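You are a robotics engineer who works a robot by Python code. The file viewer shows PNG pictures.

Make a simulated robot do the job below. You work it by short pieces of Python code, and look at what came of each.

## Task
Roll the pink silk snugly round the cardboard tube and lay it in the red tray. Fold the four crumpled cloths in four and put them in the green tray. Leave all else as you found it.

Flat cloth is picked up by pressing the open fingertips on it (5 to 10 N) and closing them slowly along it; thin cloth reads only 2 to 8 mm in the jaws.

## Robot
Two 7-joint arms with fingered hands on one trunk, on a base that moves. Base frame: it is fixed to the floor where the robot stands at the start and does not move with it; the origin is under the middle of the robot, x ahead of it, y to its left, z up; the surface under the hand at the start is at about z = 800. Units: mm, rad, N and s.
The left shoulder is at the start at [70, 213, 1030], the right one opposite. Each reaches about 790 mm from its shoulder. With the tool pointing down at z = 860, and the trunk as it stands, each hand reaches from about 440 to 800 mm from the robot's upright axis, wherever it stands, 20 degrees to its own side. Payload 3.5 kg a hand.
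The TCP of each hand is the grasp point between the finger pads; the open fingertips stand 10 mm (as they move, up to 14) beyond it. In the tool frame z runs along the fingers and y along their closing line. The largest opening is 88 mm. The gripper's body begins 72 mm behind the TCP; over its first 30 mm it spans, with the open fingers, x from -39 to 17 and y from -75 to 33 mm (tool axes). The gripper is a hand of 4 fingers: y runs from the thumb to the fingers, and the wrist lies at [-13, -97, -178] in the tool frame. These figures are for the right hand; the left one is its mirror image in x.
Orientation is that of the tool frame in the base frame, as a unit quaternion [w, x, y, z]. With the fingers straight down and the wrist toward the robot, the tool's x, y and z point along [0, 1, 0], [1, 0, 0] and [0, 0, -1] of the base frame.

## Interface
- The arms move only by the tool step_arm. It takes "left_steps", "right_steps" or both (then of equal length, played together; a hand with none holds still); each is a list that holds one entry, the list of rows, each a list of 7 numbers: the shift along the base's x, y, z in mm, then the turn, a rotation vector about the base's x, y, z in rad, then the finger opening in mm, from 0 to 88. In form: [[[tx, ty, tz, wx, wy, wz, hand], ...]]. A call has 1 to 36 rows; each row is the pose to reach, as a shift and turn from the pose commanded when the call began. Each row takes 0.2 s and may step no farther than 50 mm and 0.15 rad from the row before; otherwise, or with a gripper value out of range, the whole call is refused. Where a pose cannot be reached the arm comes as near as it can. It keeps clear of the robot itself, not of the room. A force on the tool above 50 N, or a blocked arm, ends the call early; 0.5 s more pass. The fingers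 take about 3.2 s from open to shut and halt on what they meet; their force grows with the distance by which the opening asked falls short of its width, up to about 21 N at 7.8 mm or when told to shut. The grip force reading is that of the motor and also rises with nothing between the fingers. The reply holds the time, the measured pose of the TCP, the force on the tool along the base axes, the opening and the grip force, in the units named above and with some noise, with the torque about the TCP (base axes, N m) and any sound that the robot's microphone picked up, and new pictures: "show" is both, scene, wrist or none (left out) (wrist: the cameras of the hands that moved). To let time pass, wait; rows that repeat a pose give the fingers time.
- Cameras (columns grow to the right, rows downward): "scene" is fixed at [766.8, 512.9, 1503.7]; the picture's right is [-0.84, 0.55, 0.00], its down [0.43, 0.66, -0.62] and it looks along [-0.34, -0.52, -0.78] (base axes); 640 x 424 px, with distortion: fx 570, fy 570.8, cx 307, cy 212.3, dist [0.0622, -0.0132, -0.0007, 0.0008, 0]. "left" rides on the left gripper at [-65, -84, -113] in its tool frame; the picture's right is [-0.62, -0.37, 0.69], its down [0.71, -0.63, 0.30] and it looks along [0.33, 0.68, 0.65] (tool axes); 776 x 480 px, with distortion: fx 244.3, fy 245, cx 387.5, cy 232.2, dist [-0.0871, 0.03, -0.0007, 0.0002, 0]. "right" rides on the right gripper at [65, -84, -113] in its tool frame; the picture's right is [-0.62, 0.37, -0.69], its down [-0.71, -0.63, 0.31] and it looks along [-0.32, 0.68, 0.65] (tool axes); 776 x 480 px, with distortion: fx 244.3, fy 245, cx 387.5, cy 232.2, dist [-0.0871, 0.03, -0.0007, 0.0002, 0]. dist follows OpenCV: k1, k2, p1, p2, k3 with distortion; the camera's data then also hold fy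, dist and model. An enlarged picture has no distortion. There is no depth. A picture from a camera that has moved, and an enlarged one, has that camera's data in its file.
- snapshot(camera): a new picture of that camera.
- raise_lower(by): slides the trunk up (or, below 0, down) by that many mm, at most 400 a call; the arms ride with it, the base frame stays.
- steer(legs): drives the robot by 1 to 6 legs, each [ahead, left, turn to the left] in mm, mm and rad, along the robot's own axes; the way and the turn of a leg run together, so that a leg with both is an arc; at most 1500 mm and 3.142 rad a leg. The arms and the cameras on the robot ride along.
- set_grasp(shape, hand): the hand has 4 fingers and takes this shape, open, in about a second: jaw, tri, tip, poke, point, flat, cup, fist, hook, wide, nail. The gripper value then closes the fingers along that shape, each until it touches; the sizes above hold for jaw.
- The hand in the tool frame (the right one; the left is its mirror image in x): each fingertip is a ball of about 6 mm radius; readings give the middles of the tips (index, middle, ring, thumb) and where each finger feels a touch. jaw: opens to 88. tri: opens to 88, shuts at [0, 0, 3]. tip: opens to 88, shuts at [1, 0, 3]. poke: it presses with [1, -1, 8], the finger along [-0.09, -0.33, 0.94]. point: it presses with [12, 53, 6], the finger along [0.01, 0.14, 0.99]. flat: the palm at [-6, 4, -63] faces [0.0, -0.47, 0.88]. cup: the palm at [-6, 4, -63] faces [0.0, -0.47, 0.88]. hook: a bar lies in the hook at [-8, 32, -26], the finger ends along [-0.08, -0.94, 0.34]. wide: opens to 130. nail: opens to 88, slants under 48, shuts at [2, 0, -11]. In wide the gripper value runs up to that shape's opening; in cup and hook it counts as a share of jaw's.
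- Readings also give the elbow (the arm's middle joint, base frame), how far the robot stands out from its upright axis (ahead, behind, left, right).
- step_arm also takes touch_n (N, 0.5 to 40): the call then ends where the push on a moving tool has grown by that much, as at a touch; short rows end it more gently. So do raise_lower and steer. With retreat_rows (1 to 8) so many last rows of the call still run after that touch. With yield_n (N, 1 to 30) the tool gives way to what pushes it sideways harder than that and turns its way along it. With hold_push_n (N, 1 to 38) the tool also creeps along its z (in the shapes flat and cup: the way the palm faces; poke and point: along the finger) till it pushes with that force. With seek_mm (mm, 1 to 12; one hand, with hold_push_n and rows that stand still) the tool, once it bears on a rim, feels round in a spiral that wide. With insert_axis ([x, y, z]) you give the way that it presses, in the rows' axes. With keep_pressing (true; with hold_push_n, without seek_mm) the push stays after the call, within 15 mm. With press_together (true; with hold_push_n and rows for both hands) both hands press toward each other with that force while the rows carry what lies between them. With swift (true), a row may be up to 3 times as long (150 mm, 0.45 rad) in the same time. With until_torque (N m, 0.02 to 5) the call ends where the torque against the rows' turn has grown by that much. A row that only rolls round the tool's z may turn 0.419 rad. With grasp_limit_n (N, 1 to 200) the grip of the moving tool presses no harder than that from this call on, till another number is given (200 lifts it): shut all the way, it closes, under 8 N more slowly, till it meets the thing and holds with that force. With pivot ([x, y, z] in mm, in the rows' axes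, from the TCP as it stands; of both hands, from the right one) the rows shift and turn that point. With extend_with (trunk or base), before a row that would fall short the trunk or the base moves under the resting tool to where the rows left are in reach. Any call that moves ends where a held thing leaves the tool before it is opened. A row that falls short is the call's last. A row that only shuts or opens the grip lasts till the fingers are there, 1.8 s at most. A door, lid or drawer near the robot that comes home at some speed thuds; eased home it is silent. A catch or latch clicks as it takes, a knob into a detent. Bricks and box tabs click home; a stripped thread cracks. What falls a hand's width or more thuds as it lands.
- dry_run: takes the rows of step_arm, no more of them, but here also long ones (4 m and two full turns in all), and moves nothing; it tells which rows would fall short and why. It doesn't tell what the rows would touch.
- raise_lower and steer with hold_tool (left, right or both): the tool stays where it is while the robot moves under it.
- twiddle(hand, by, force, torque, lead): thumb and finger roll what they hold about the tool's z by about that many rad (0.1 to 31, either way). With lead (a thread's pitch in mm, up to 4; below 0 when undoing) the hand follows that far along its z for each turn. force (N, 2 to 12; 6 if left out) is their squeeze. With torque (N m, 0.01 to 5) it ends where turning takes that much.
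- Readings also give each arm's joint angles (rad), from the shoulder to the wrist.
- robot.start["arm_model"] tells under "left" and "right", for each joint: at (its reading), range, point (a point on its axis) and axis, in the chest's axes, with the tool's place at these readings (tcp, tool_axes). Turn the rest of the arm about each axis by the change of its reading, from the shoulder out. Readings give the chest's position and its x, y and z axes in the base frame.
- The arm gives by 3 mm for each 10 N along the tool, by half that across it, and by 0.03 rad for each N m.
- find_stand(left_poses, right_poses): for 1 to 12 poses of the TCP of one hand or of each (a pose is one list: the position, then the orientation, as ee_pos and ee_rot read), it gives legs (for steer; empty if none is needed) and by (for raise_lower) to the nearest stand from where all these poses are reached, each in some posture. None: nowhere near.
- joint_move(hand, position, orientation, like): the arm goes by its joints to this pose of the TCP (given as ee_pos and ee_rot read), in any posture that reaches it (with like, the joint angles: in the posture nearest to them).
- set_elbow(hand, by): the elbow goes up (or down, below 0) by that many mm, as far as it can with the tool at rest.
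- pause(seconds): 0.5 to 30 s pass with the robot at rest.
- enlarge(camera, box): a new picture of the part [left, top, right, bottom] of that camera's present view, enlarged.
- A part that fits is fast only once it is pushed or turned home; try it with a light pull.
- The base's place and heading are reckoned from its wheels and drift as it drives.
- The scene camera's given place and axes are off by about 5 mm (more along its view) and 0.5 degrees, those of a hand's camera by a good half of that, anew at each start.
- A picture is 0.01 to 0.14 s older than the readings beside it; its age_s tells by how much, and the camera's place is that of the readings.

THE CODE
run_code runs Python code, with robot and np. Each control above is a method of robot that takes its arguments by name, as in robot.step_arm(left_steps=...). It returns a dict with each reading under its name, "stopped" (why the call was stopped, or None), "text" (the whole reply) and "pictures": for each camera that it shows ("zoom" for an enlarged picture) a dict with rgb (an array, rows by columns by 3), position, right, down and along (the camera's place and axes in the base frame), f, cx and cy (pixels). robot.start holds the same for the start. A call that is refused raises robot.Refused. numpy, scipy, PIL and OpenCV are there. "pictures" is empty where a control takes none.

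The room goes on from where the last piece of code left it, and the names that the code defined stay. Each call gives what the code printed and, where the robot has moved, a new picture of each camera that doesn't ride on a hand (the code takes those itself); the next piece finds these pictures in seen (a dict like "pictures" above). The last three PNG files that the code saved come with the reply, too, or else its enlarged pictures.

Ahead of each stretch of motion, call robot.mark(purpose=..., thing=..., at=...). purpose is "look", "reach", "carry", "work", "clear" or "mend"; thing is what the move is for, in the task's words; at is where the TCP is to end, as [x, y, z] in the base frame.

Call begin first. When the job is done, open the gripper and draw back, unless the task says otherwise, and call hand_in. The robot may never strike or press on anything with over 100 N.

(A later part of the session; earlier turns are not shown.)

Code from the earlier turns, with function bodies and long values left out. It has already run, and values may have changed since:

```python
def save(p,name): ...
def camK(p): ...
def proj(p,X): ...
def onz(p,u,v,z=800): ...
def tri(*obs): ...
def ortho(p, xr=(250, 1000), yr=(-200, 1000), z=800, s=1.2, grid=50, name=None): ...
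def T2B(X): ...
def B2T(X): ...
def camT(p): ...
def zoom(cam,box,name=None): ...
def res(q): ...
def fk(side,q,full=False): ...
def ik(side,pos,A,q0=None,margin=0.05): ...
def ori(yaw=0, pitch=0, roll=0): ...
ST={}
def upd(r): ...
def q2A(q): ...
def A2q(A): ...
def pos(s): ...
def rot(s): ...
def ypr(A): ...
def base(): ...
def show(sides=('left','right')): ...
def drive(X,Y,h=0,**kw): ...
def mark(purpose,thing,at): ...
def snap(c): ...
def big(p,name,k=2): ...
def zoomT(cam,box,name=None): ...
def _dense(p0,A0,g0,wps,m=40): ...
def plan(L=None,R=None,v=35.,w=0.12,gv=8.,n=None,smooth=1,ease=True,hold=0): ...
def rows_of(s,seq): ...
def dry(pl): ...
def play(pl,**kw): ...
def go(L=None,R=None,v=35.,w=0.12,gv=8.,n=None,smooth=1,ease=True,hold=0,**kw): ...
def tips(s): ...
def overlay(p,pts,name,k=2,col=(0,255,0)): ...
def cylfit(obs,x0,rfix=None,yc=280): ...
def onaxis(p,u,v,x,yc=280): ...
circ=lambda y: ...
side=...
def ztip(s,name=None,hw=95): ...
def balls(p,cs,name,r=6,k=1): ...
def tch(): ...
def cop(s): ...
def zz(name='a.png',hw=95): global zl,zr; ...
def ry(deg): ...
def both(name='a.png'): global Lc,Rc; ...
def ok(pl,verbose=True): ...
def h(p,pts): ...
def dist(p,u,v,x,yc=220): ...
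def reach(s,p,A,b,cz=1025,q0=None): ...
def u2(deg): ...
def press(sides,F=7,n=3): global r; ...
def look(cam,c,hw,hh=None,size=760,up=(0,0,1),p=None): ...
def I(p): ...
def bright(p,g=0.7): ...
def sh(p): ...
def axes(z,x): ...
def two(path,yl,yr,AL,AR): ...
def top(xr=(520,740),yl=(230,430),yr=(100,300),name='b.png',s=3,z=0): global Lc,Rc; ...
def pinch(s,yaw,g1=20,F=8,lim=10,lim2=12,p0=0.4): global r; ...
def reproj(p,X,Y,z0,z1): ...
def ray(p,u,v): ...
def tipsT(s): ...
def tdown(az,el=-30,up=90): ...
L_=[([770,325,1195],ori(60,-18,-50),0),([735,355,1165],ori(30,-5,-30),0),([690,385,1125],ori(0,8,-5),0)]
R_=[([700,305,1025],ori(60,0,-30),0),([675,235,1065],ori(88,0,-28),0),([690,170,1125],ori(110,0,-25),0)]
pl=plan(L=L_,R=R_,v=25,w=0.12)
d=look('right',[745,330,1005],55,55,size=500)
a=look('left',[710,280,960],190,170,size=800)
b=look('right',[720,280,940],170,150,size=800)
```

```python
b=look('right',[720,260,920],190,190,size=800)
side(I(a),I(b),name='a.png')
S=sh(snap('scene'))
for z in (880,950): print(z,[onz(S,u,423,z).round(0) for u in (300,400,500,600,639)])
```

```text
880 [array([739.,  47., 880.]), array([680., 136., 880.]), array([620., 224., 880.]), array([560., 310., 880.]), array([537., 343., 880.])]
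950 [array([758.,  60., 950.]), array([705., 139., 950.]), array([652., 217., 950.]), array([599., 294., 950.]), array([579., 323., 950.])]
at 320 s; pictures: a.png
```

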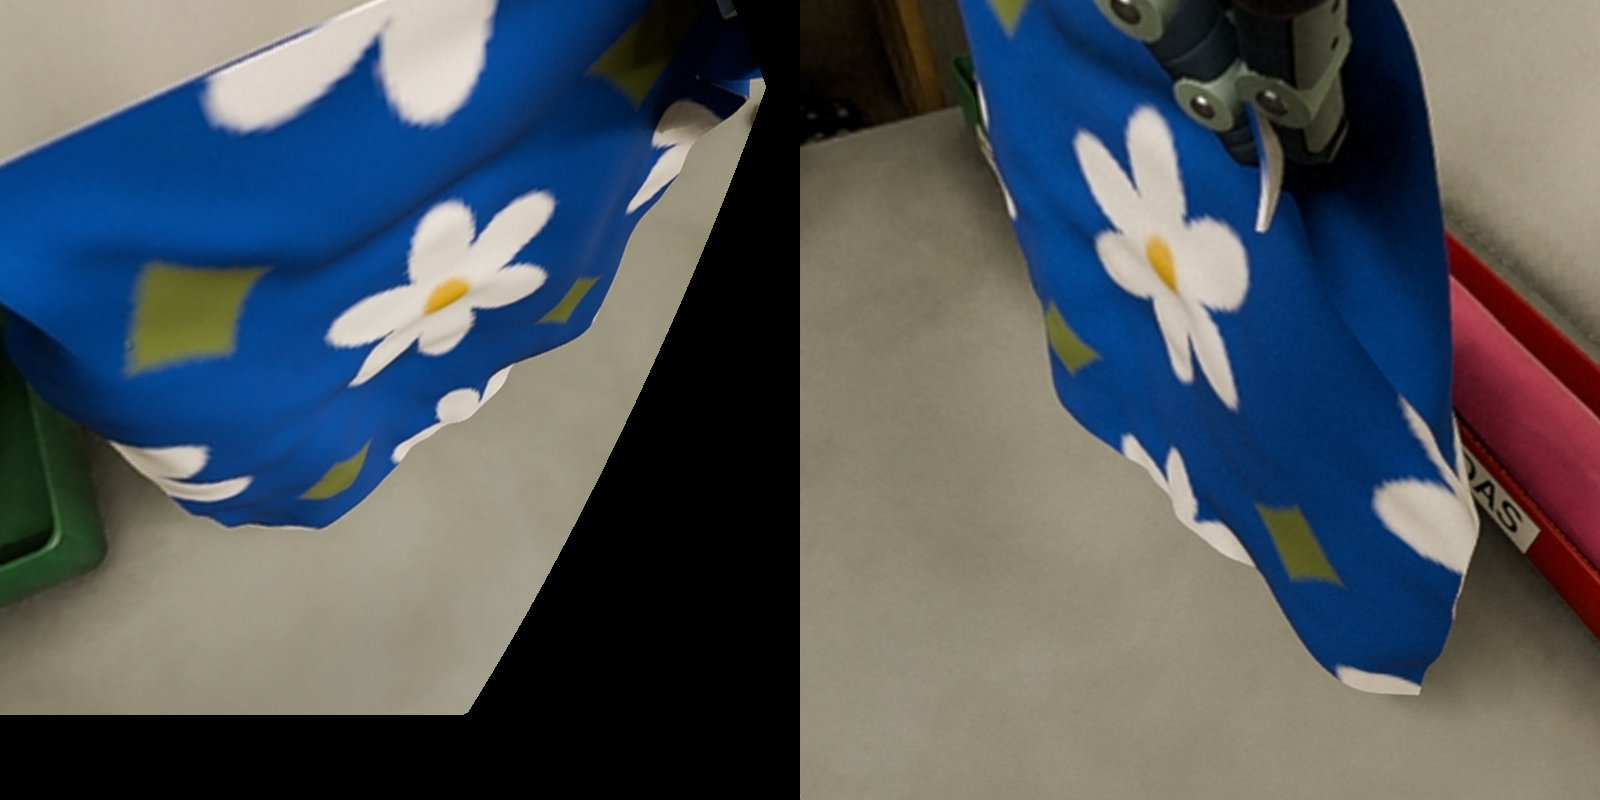

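```python
print('centre',tri((a,447,295),(b,360,262)))
print('diamond LL',tri((a,338,475),(b,270,343)))
print('diamond LR',tri((a,572,300),(b,497,545)))
print('bottom daisy',tri((a,460,403),(b,376,470)))
print('left daisy',tri((a,245,482),(b,212,212)))
print('outline LL',tri((a,325,528),(b,262,405)))
print('diamond UL',tri((a,192,315),(b,208,5)))
```

```text
centre (array([ 704.8,  261. , 1010.8]), [1.4, 1.4])
diamond LL (array([679.3, 326.4, 916.4]), [1.0, 1.0])
diamond LR (array([720.2, 171.2, 925.3]), [0.6, 0.6])
bottom daisy (array([700.2, 246.8, 891.2]), [0.2, 0.2])
left daisy (array([673. , 362.8, 976.5]), [2.2, 2.2])
outline LL (array([671.3, 343.9, 850.5]), [0.7, 0.7])
diamond UL (array([ 688.4,  349.4, 1076.3]), [4.7, 4.7])
at 320 s; pictures: none, as the robot has not moved
```

```python
AL=ori(0,8,-5)
L_=[([645,398,1110],AL,0),([655,402,1070],AL,0),([715,403,1028],AL,0),([800,403,975],ori(0,12,-5),0),([895,403,915],ori(0,15,-5),0)]
R_=[([618,188,1110],ori(108,0,-5),0),([630,192,1070],ori(108,0,-5),0),([703,191,1028],ori(108,0,-10),0),([795,191,975],ori(105,0,-20),0),([892,191,915],ori(102,0,-28),0)]
pl=plan(L=L_,R=R_,v=28,w=0.1)
print([round(float(np.linalg.norm(l[0]-q[0]))) for l,q in zip(pl['left'],pl['right'])])
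if ok(pl):
    mark('work','blue cloth',[895,403,915])
    r=play(pl);show()
    both('a.png');top(xr=(600,900),yl=(230,470),yr=(90,330),name='b.png',s=2.5)
```

```text
[214, 213, 212, 212, 212, 212, 212, 212, 212, 212, 212, 212, 212, 212, 212, 212, 212, 212]
t 324.5 stopped: None base [215.384 276.308   0.007] chest z 1023.6
  left [895.5 403.8 914. ] [-0.2 14.6 -4.8] F [ 0.8 -1.9 -0.1] w 0.0 g 11.7 q [ 2.16  0.35  0.87  1.42  0.66  0.16 -0.44]
  right [892.5 191.8 914.2] [102.2   0.  -27.8] F [ 0.2  2.4 -0.5] w 0.0 g 11.5 q [ 1.94  0.29  0.98  0.83  0.46 -0.92 -2.32]
at 325 s; pictures: scene, a.png, b.png
```

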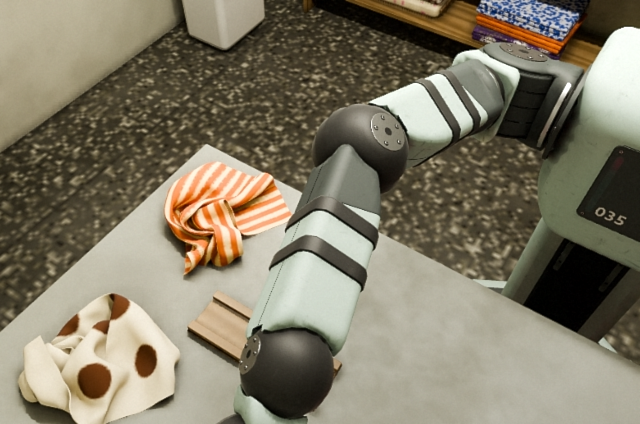

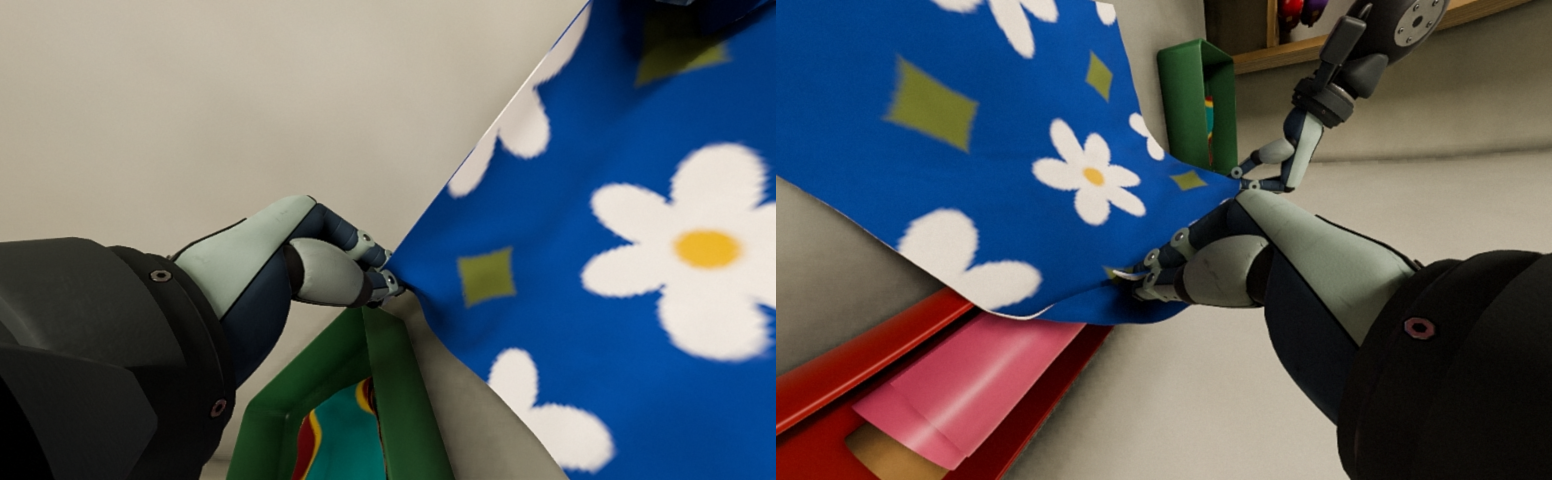

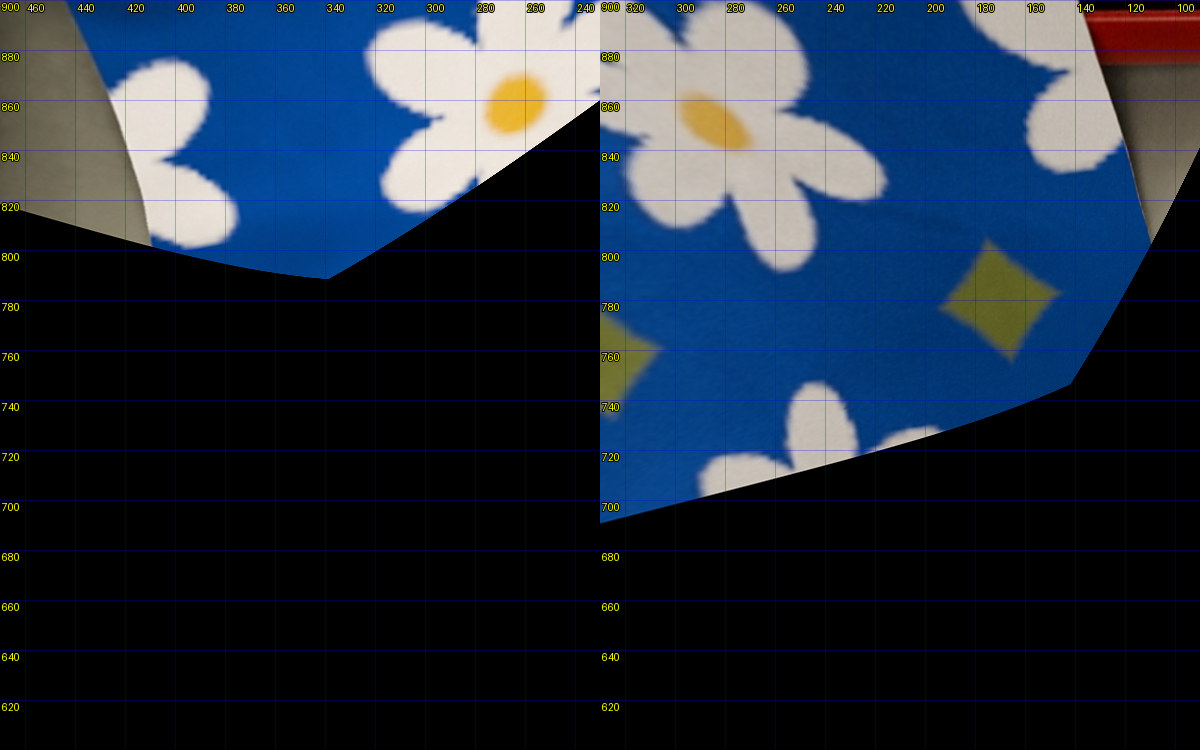

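```python
L_=[([850,401,918],ori(3,12,-3),0),([780,393,893],ori(8,8,0),0)]
R_=[([868,188,920],ori(110,-8,-20),0),([812,175,898],ori(122,-22,-10),0)]
pl=plan(L=L_,R=R_,v=22,w=0.08)
print([round(float(np.linalg.norm(l[0]-q[0]))) for l,q in zip(pl['left'],pl['right'])])
if ok(pl):
    mark('work','blue cloth',[780,393,893])
    r=play(pl);show()
    both('a.png');top(xr=(620,900),yl=(230,470),yr=(50,330),name='b.png',s=2.5)
```

```text
[212, 213, 213, 214, 216, 217, 219, 220, 220]
t 327.6 stopped: None base [215.384 276.308   0.007] chest z 1023.3
  left [779.9 391.7 893.5] [ 8.   8.1 -0. ] F [ 0.3  0.5 -0.2] w 0.0 g 12.2 q [2.29 0.32 0.94 1.84 1.05 0.23 0.02]
  right [811.9 175.5 899. ] [121.8 -22.  -10.3] F [ 0.3 -0.   0.2] w 0.0 g 11.8 q [ 2.17  0.09  0.66  1.03  0.65 -1.09 -2.5 ]
at 328 s; pictures: scene, a.png, b.png
```

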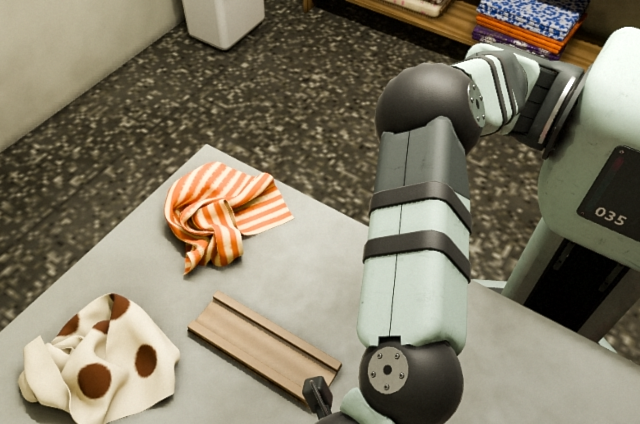

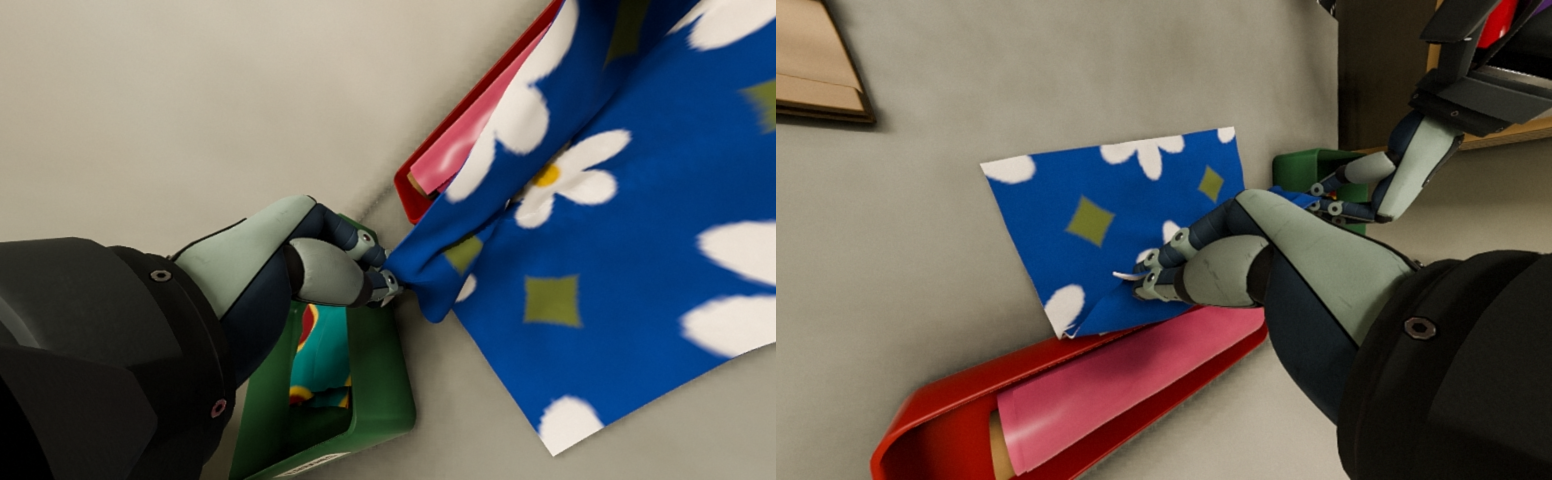

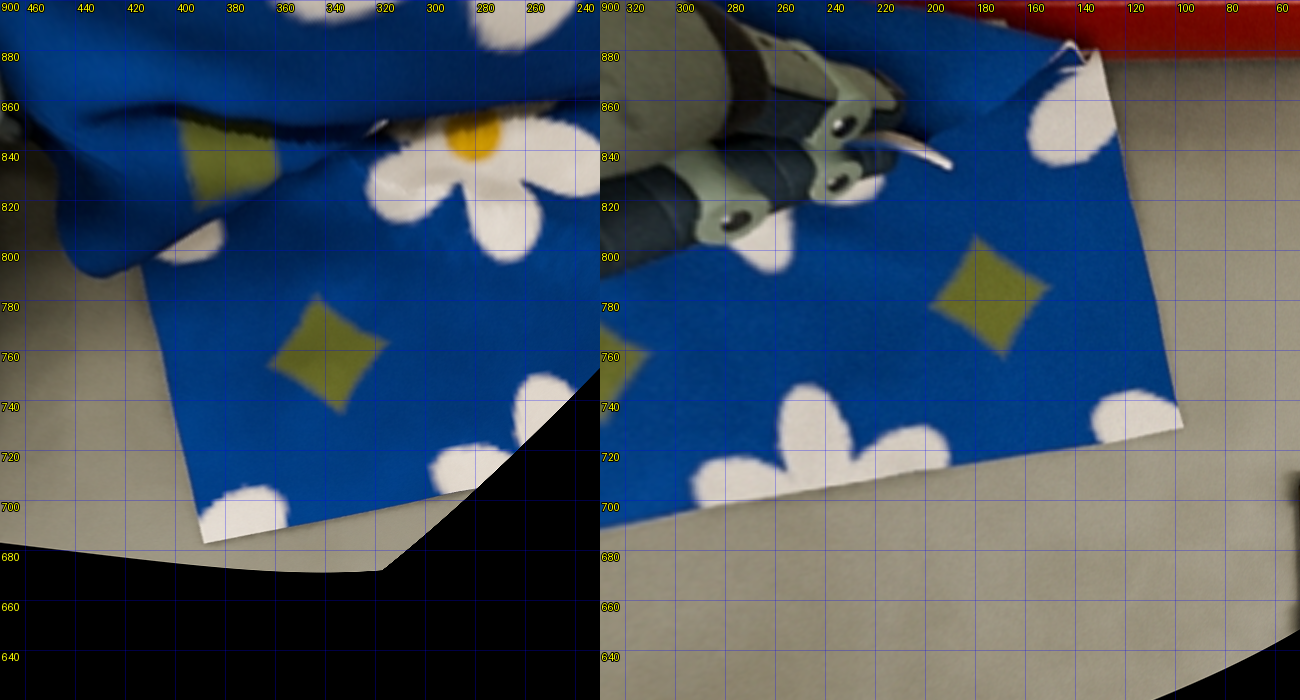

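```python
L_=[([733,382,850],ori(8,8,3),0),([700,376,824],ori(8,8,5),0)]
R_=[([772,154,856],ori(125,-26,-5),0),([745,137,829],ori(125,-28,-5),0)]
pl=plan(L=L_,R=R_,v=18,w=0.08)
print([round(float(np.linalg.norm(l[0]-q[0]))) for l,q in zip(pl['left'],pl['right'])])
if ok(pl):
    mark('work','blue cloth',[700,376,824])
    r=play(pl,touch_n=3);show()
    both('a.png');top(xr=(640,900),yl=(230,470),yr=(50,330),name='b.png',s=2.5,z=2)
```

```text
[220, 223, 227, 230, 234, 238, 242, 243]
STOPPED: stopped in row 6 (left hand): the force on the tool changed by as much as was asked; the commanded pose now lies on the row's line, as far along as the tool got
t 331.7 stopped: stopped in row 6 (left hand): the force on the tool changed by as much as was asked; the commanded pose now lies on the row's line, as far along as the tool got base [215.384 276.308   0.007] chest z 1023.3
  left [724.8 379.5 843.7] [8.1 7.9 3.3] F [ 0.8 -1.9  0.2] w 0.0 g 11.2 q [2.26 0.2  0.92 2.05 1.15 0.34 0.31]
  right [764.8 149.7 849.4] [125.2 -26.6  -4.8] F [-0.4  2.4  0. ] w 0.0 g 11.8 q [ 2.21  0.17  0.65  1.35  0.67 -0.88 -2.47]
at 333 s; pictures: scene, a.png, b.png
```

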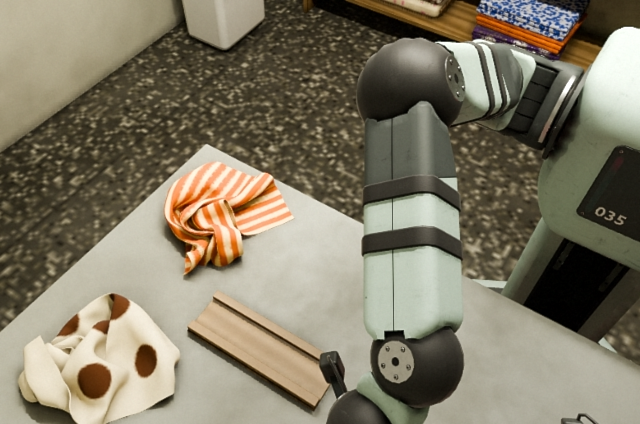

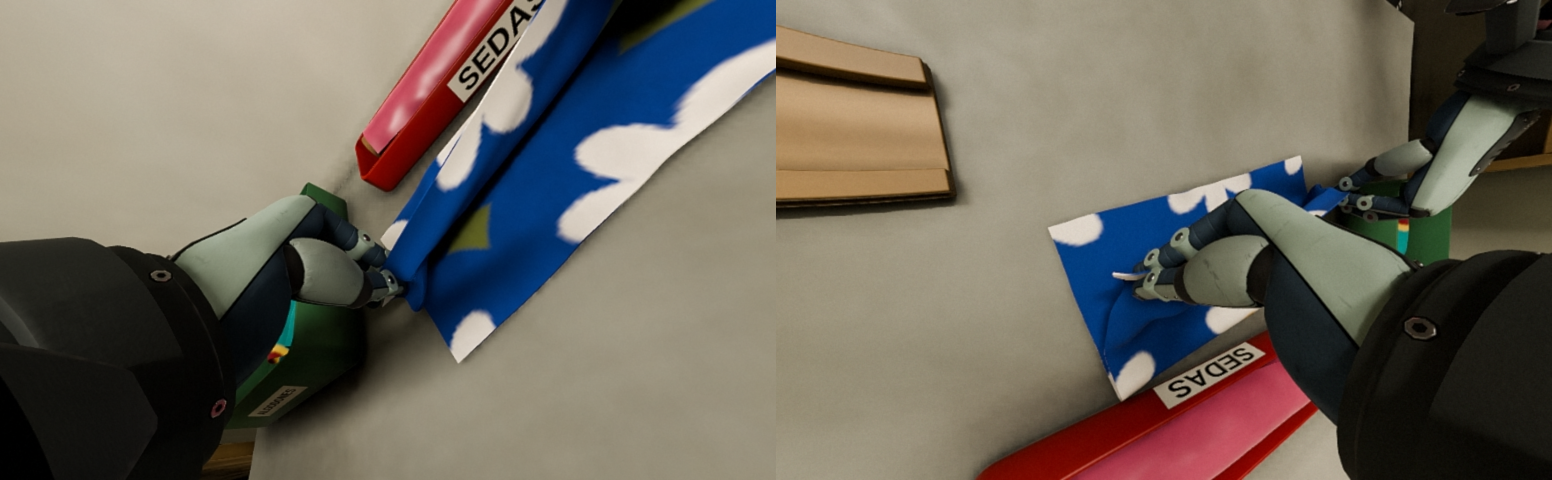

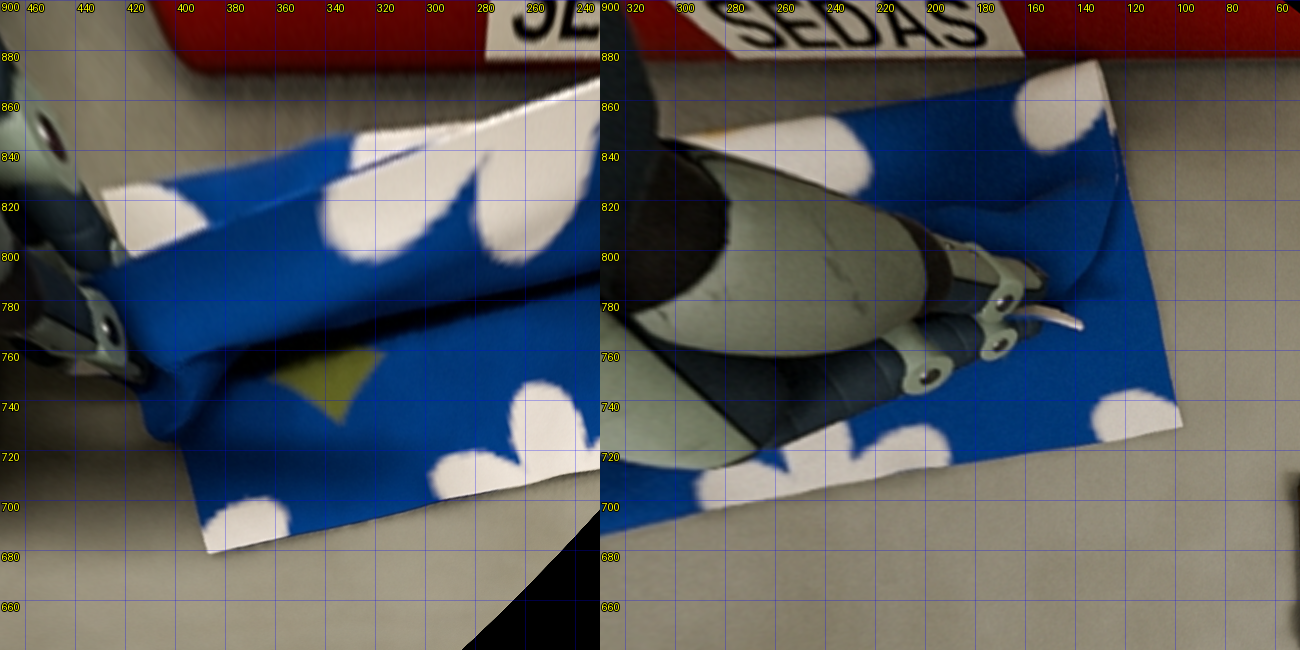

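```python
L_=[([708,374,832],ori(8,17,3),0),([692,371,824],ori(8,24,3),0)]
R_=[([747,151,838],ori(125,-30,-12),0),([731,148,828],ori(125,-32,-18),0)]
pl=plan(L=L_,R=R_,v=12,w=0.08)
print([round(float(np.linalg.norm(l[0]-q[0]))) for l,q in zip(pl['left'],pl['right'])])
if ok(pl):
    r=play(pl);show()
    a=look('left',[740,320,820],110,90,size=760);b=look('right',[770,170,820],110,90,size=760);side(I(a),I(b),name='a.png');top(xr=(640,900),yl=(230,470),yr=(50,330),name='b.png',s=2.5,z=2)
```

```text
[232, 229, 227, 226, 226]
t 334.8 stopped: None base [215.384 276.308   0.007] chest z 1023.4
  left [692.2 371.7 823.7] [ 8.1 24.1  3.3] F [ 0.3  0.5 -0.2] w 0.0 g 12.3 q [ 2.31 -0.26  0.73  2.27  1.28  0.58  1.04]
  right [731.6 147.  828.4] [124.7 -31.7 -18.2] F [ 0.5 -0.1  0.1] w 0.0 g 12.2 q [ 2.3   0.36  0.69  1.79  0.58 -0.44 -2.47]
at 335 s; pictures: scene, a.png, b.png
```

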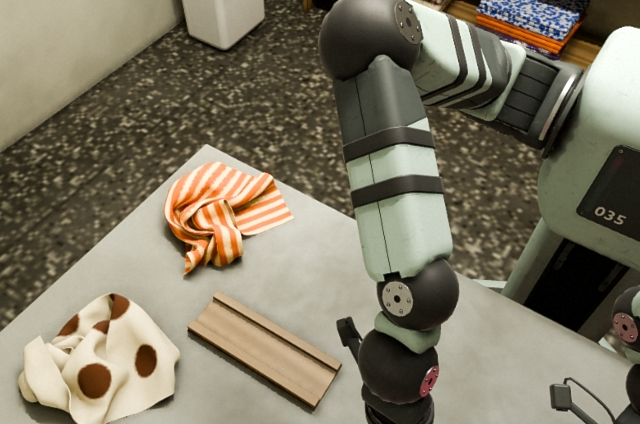

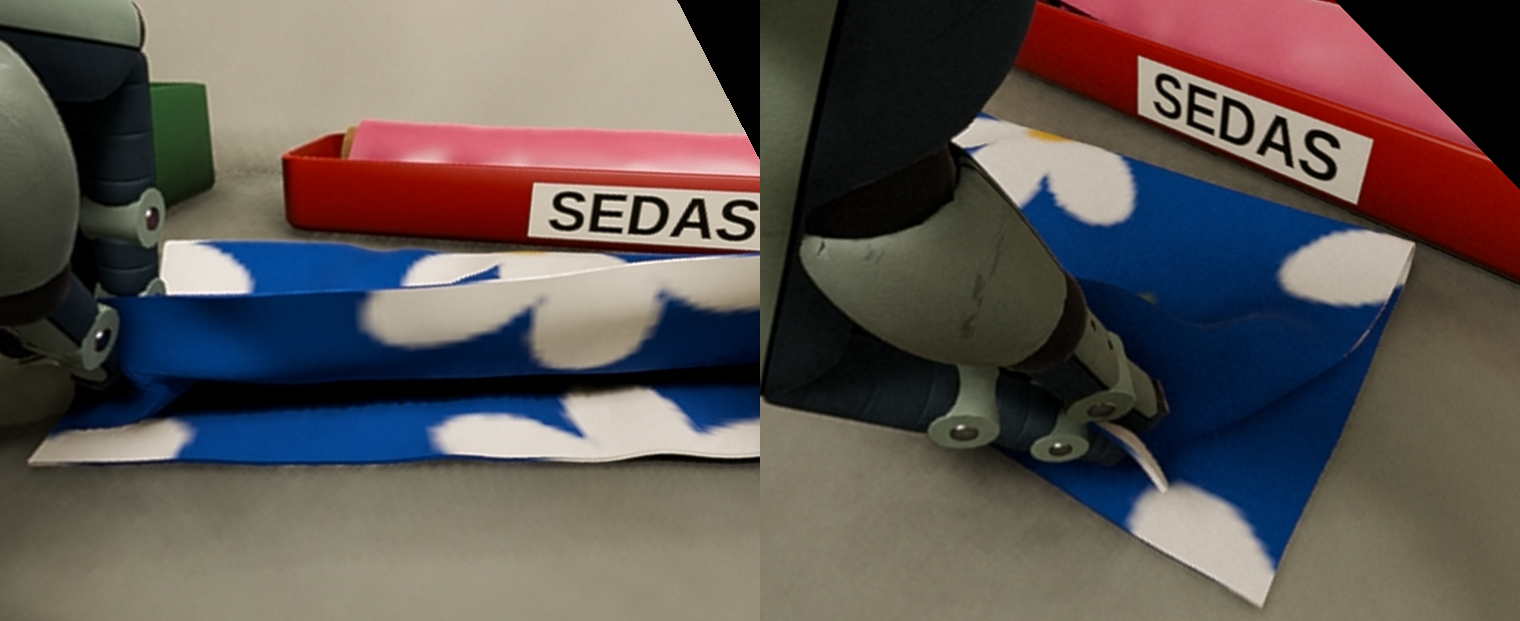

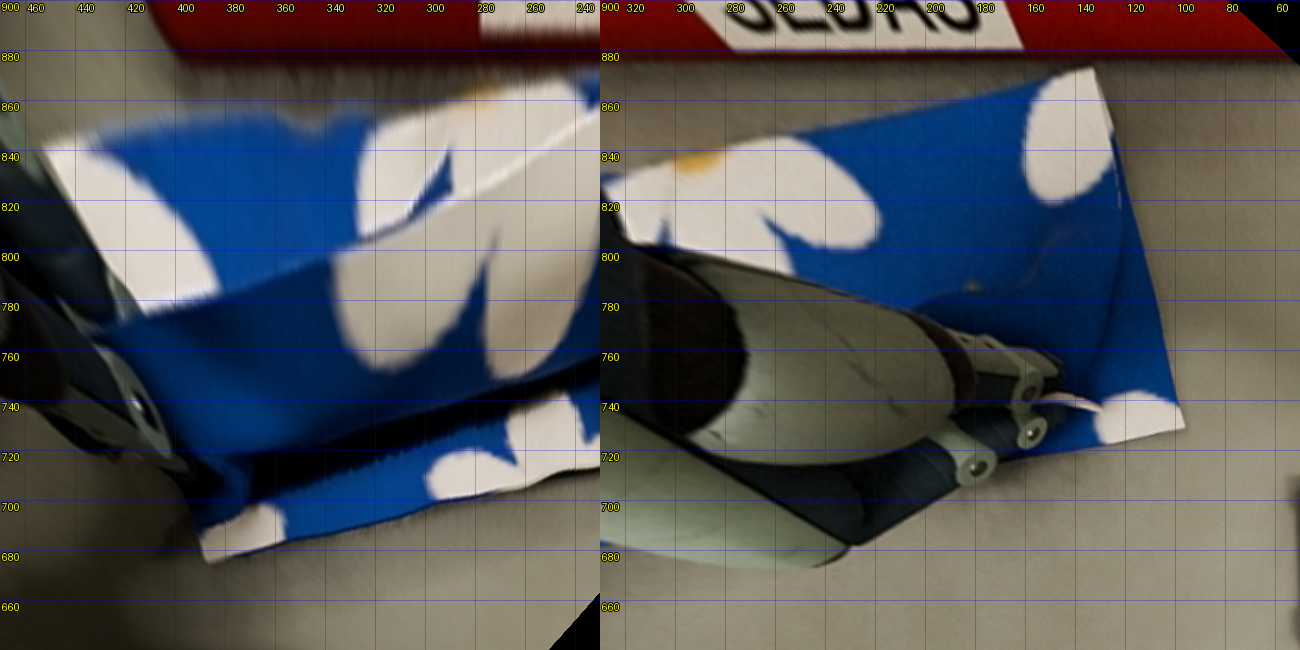

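```python
mark('clear','blue cloth',[665,385,885])
r=go(L=[([688,372,825],None,16)],R=[([729,143,830],None,16)],gv=4,ease=False)
pl=plan(L=[([672,376,832],ori(8,18,3),20),([660,385,860],ori(5,10,0),26),([670,390,905],ori(0,5,0),34)],R=[([712,128,835],ori(125,-28,-14),20),([695,112,862],ori(118,-18,-8),26),([695,100,915],ori(100,-5,0),34)],v=15,w=0.08)
if ok(pl):
    r=play(pl);show()
    a=look('left',[750,320,810],130,100,size=760);b=look('right',[780,190,810],130,100,size=760);side(I(a),I(b),name='a.png');top(xr=(640,900),yl=(200,470),yr=(50,330),name='b.png',s=2.5,z=2)
```

```text
t 339.4 stopped: None base [215.384 276.308   0.007] chest z 1023.4
  left [670.  390.4 904.9] [ 0.   5.2 -0.3] F [0.5 0.7 0. ] w 31.9 g 0.1 q [2.6  0.37 0.86 2.3  0.92 0.17 0.21]
  right [695.1  99.5 915.5] [100.1  -4.8   0.2] F [ 0.4 -0.2  0.1] w 34.2 g 0.0 q [ 2.37  0.63  0.75  1.6   0.68 -1.   -2.08]
at 339 s; pictures: scene, a.png, b.png
```

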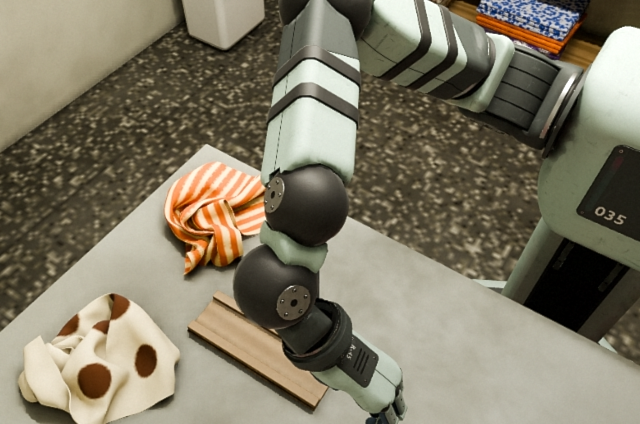

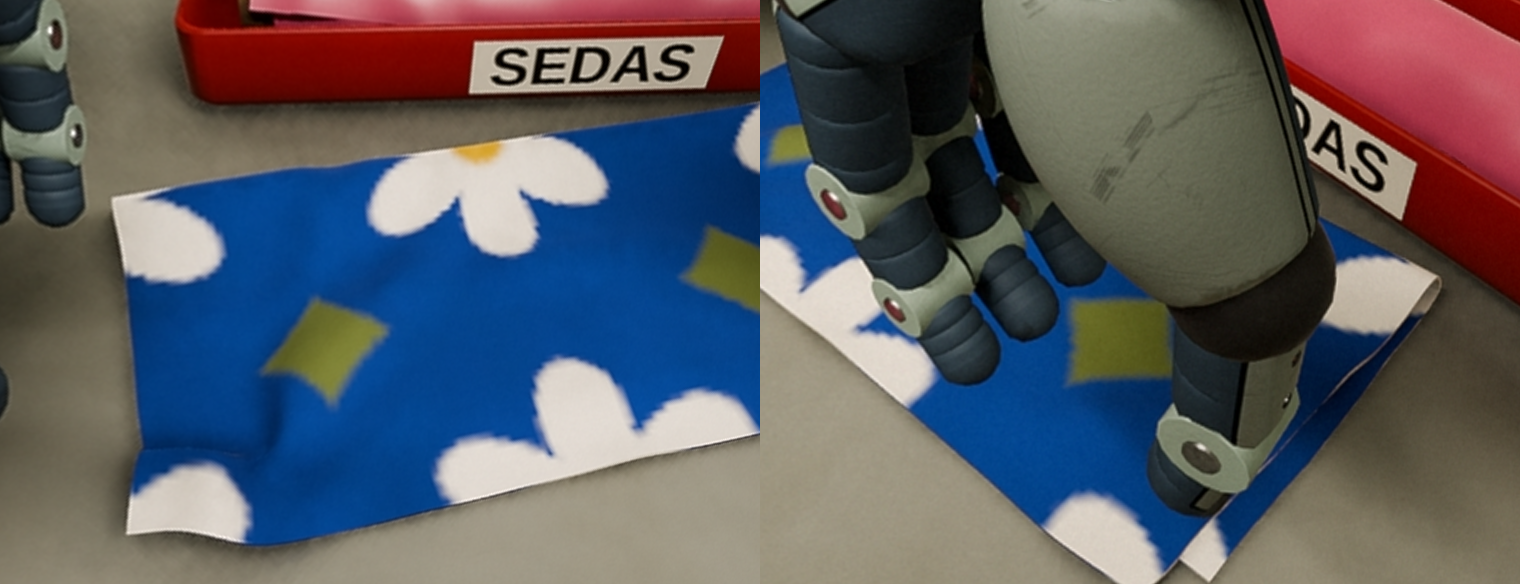

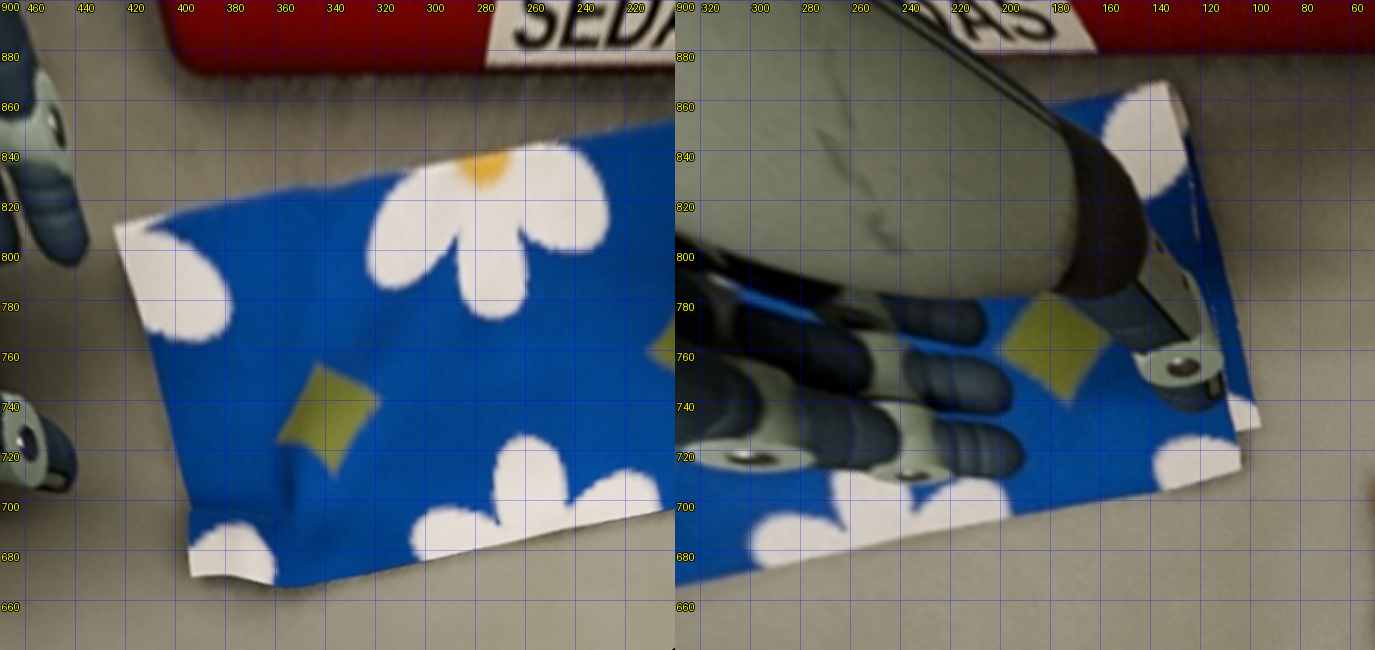

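```python
mark('reach','blue cloth',[759,265,832])
pl=plan(L=[([720,320,885],ori(-45,3),42),([759,265,838],ori(-80.5,0.6),46)],v=30,w=0.14)
if ok(pl):
    r=play(pl);show(['left'])
    top(xr=(640,900),yl=(80,450),yr=(80,450),name='b.png',s=2,z=3)
```

```text
t 342.3 stopped: None base [215.384 276.308   0.007] chest z 1023.6
  left [758.3 264.9 837.8] [-80.7   0.6   0.2] F [ 0.3  0.7 -0.2] w 43.7 g 0.0 q [ 2.07  0.22  0.79  1.42  0.19 -0.58 -1.36]
at 342 s; pictures: scene, b.png
```

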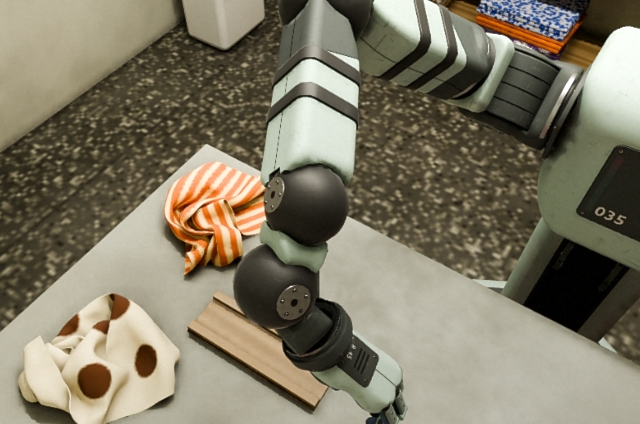

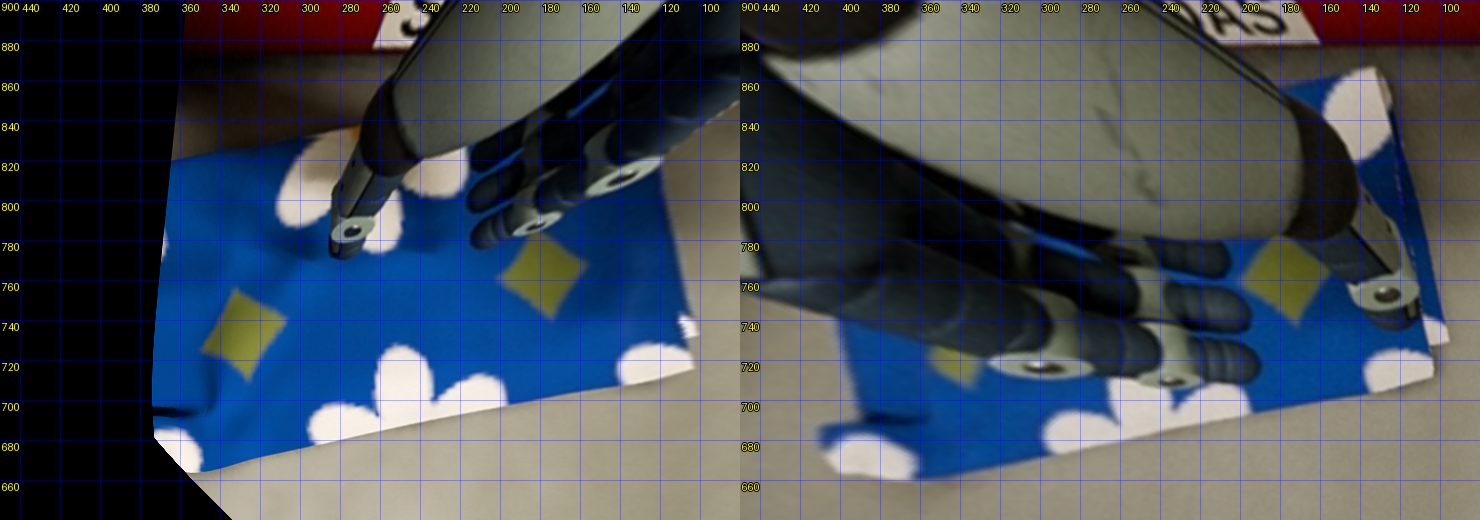

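```python
mark('reach','blue cloth',[759,257,812])
r=go(L=[([759,257,822],ori(-80,0.6),46),([759,257,811],ori(-80,0.6),46)],v=9,ease=False,touch_n=3)
press(['left'],8)
a=look('left',[760,257,810],90,70,size=760);Lc=snap('left')
side(I(a),ortho(Lc,xr=(660,880),yr=(130,370),z=805,s=3,grid=20),name='a.png');print(tipsT('left').round(0))
```

```text
left [760.3 256.  810.6] [-79.6   0.4   0.2] F [0.4 0.8 8.6] cop [ -6.9 -13.1]
[[760. 227. 808.]
 [775. 229. 808.]
 [788. 232. 811.]
 [754. 285. 809.]]
at 345 s; pictures: scene, a.png
```

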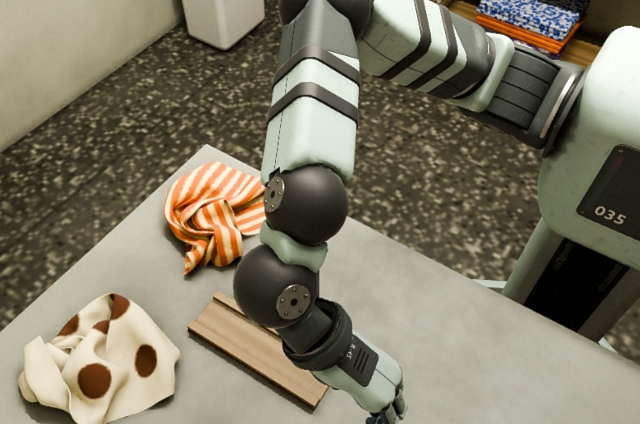

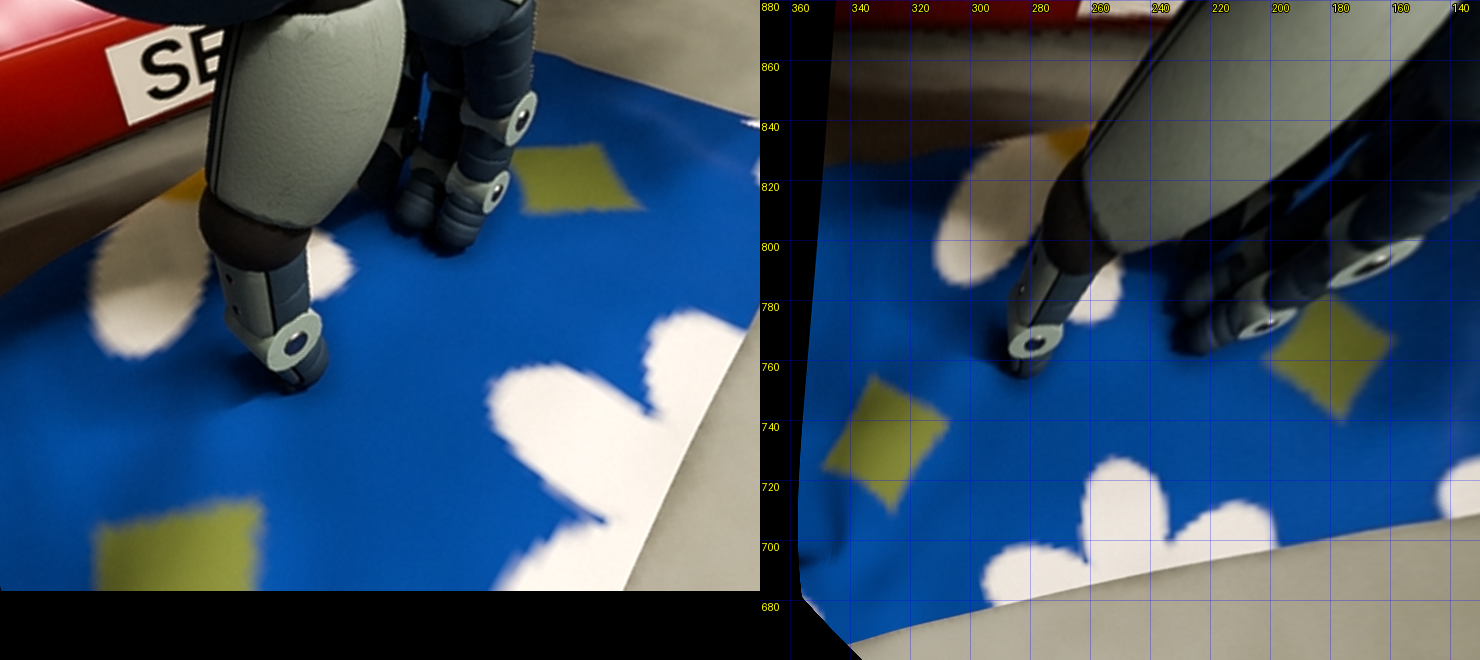

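```python
pinch('left',-80,p0=0.3)
if ST['left_gripper_width']>4:
    mark('work','blue cloth',[755,258,880])
    r=go(L=[([760,256,830],None,0),([757,257,880],None,0)],v=18);show(['left'])
Lc=snap('left')
side(I(Lc),I(look('right',[760,250,840],150,110)),name='a.png')
```

```text
t 348.6 stopped: None base [215.384 276.308   0.007] chest z 1023.7
  left [759.7 256.  809.9] [-80.    2.4   0. ] F [0.4 0.8 6.1] w 9.7 g 12.0 q [ 2.    0.21  0.78  1.4   0.15 -0.52 -1.37]
[[-4.2, 9.9, 1.7], [8.1, 10.3, 3.3], [22.5, 5.4, -0.1], [-0.2, -3.7, -0.2]]
t 350.4 stopped: None base [215.384 276.308   0.007] chest z 1023.6
  left [757.3 257.8 877.4] [-80.    2.2  -0.1] F [ 0.2  0.7 -0.1] w 5.0 g 11.8 q [ 2.14  0.23  0.81  1.43  0.18 -0.62 -1.3 ]
at 351 s; pictures: scene, a.png
```

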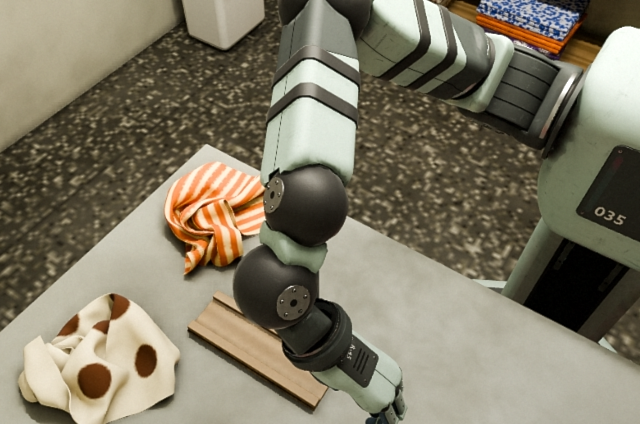

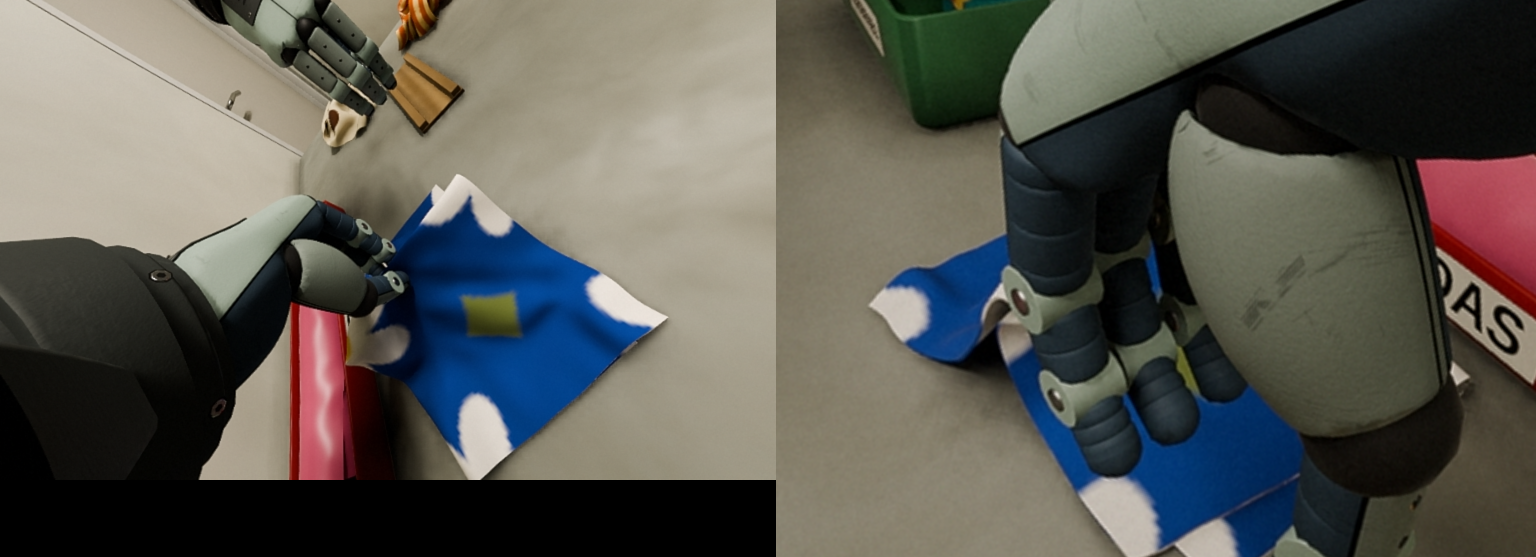

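```python
a=look('left',[750,260,830],150,120,size=760);b=look('right',[770,200,815],160,130,size=760);side(I(a),I(b),name='a.png')
top(xr=(640,900),yl=(80,450),yr=(80,450),name='b.png',s=2,z=3)
```

```text
at 351 s; pictures: a.png, b.png
```

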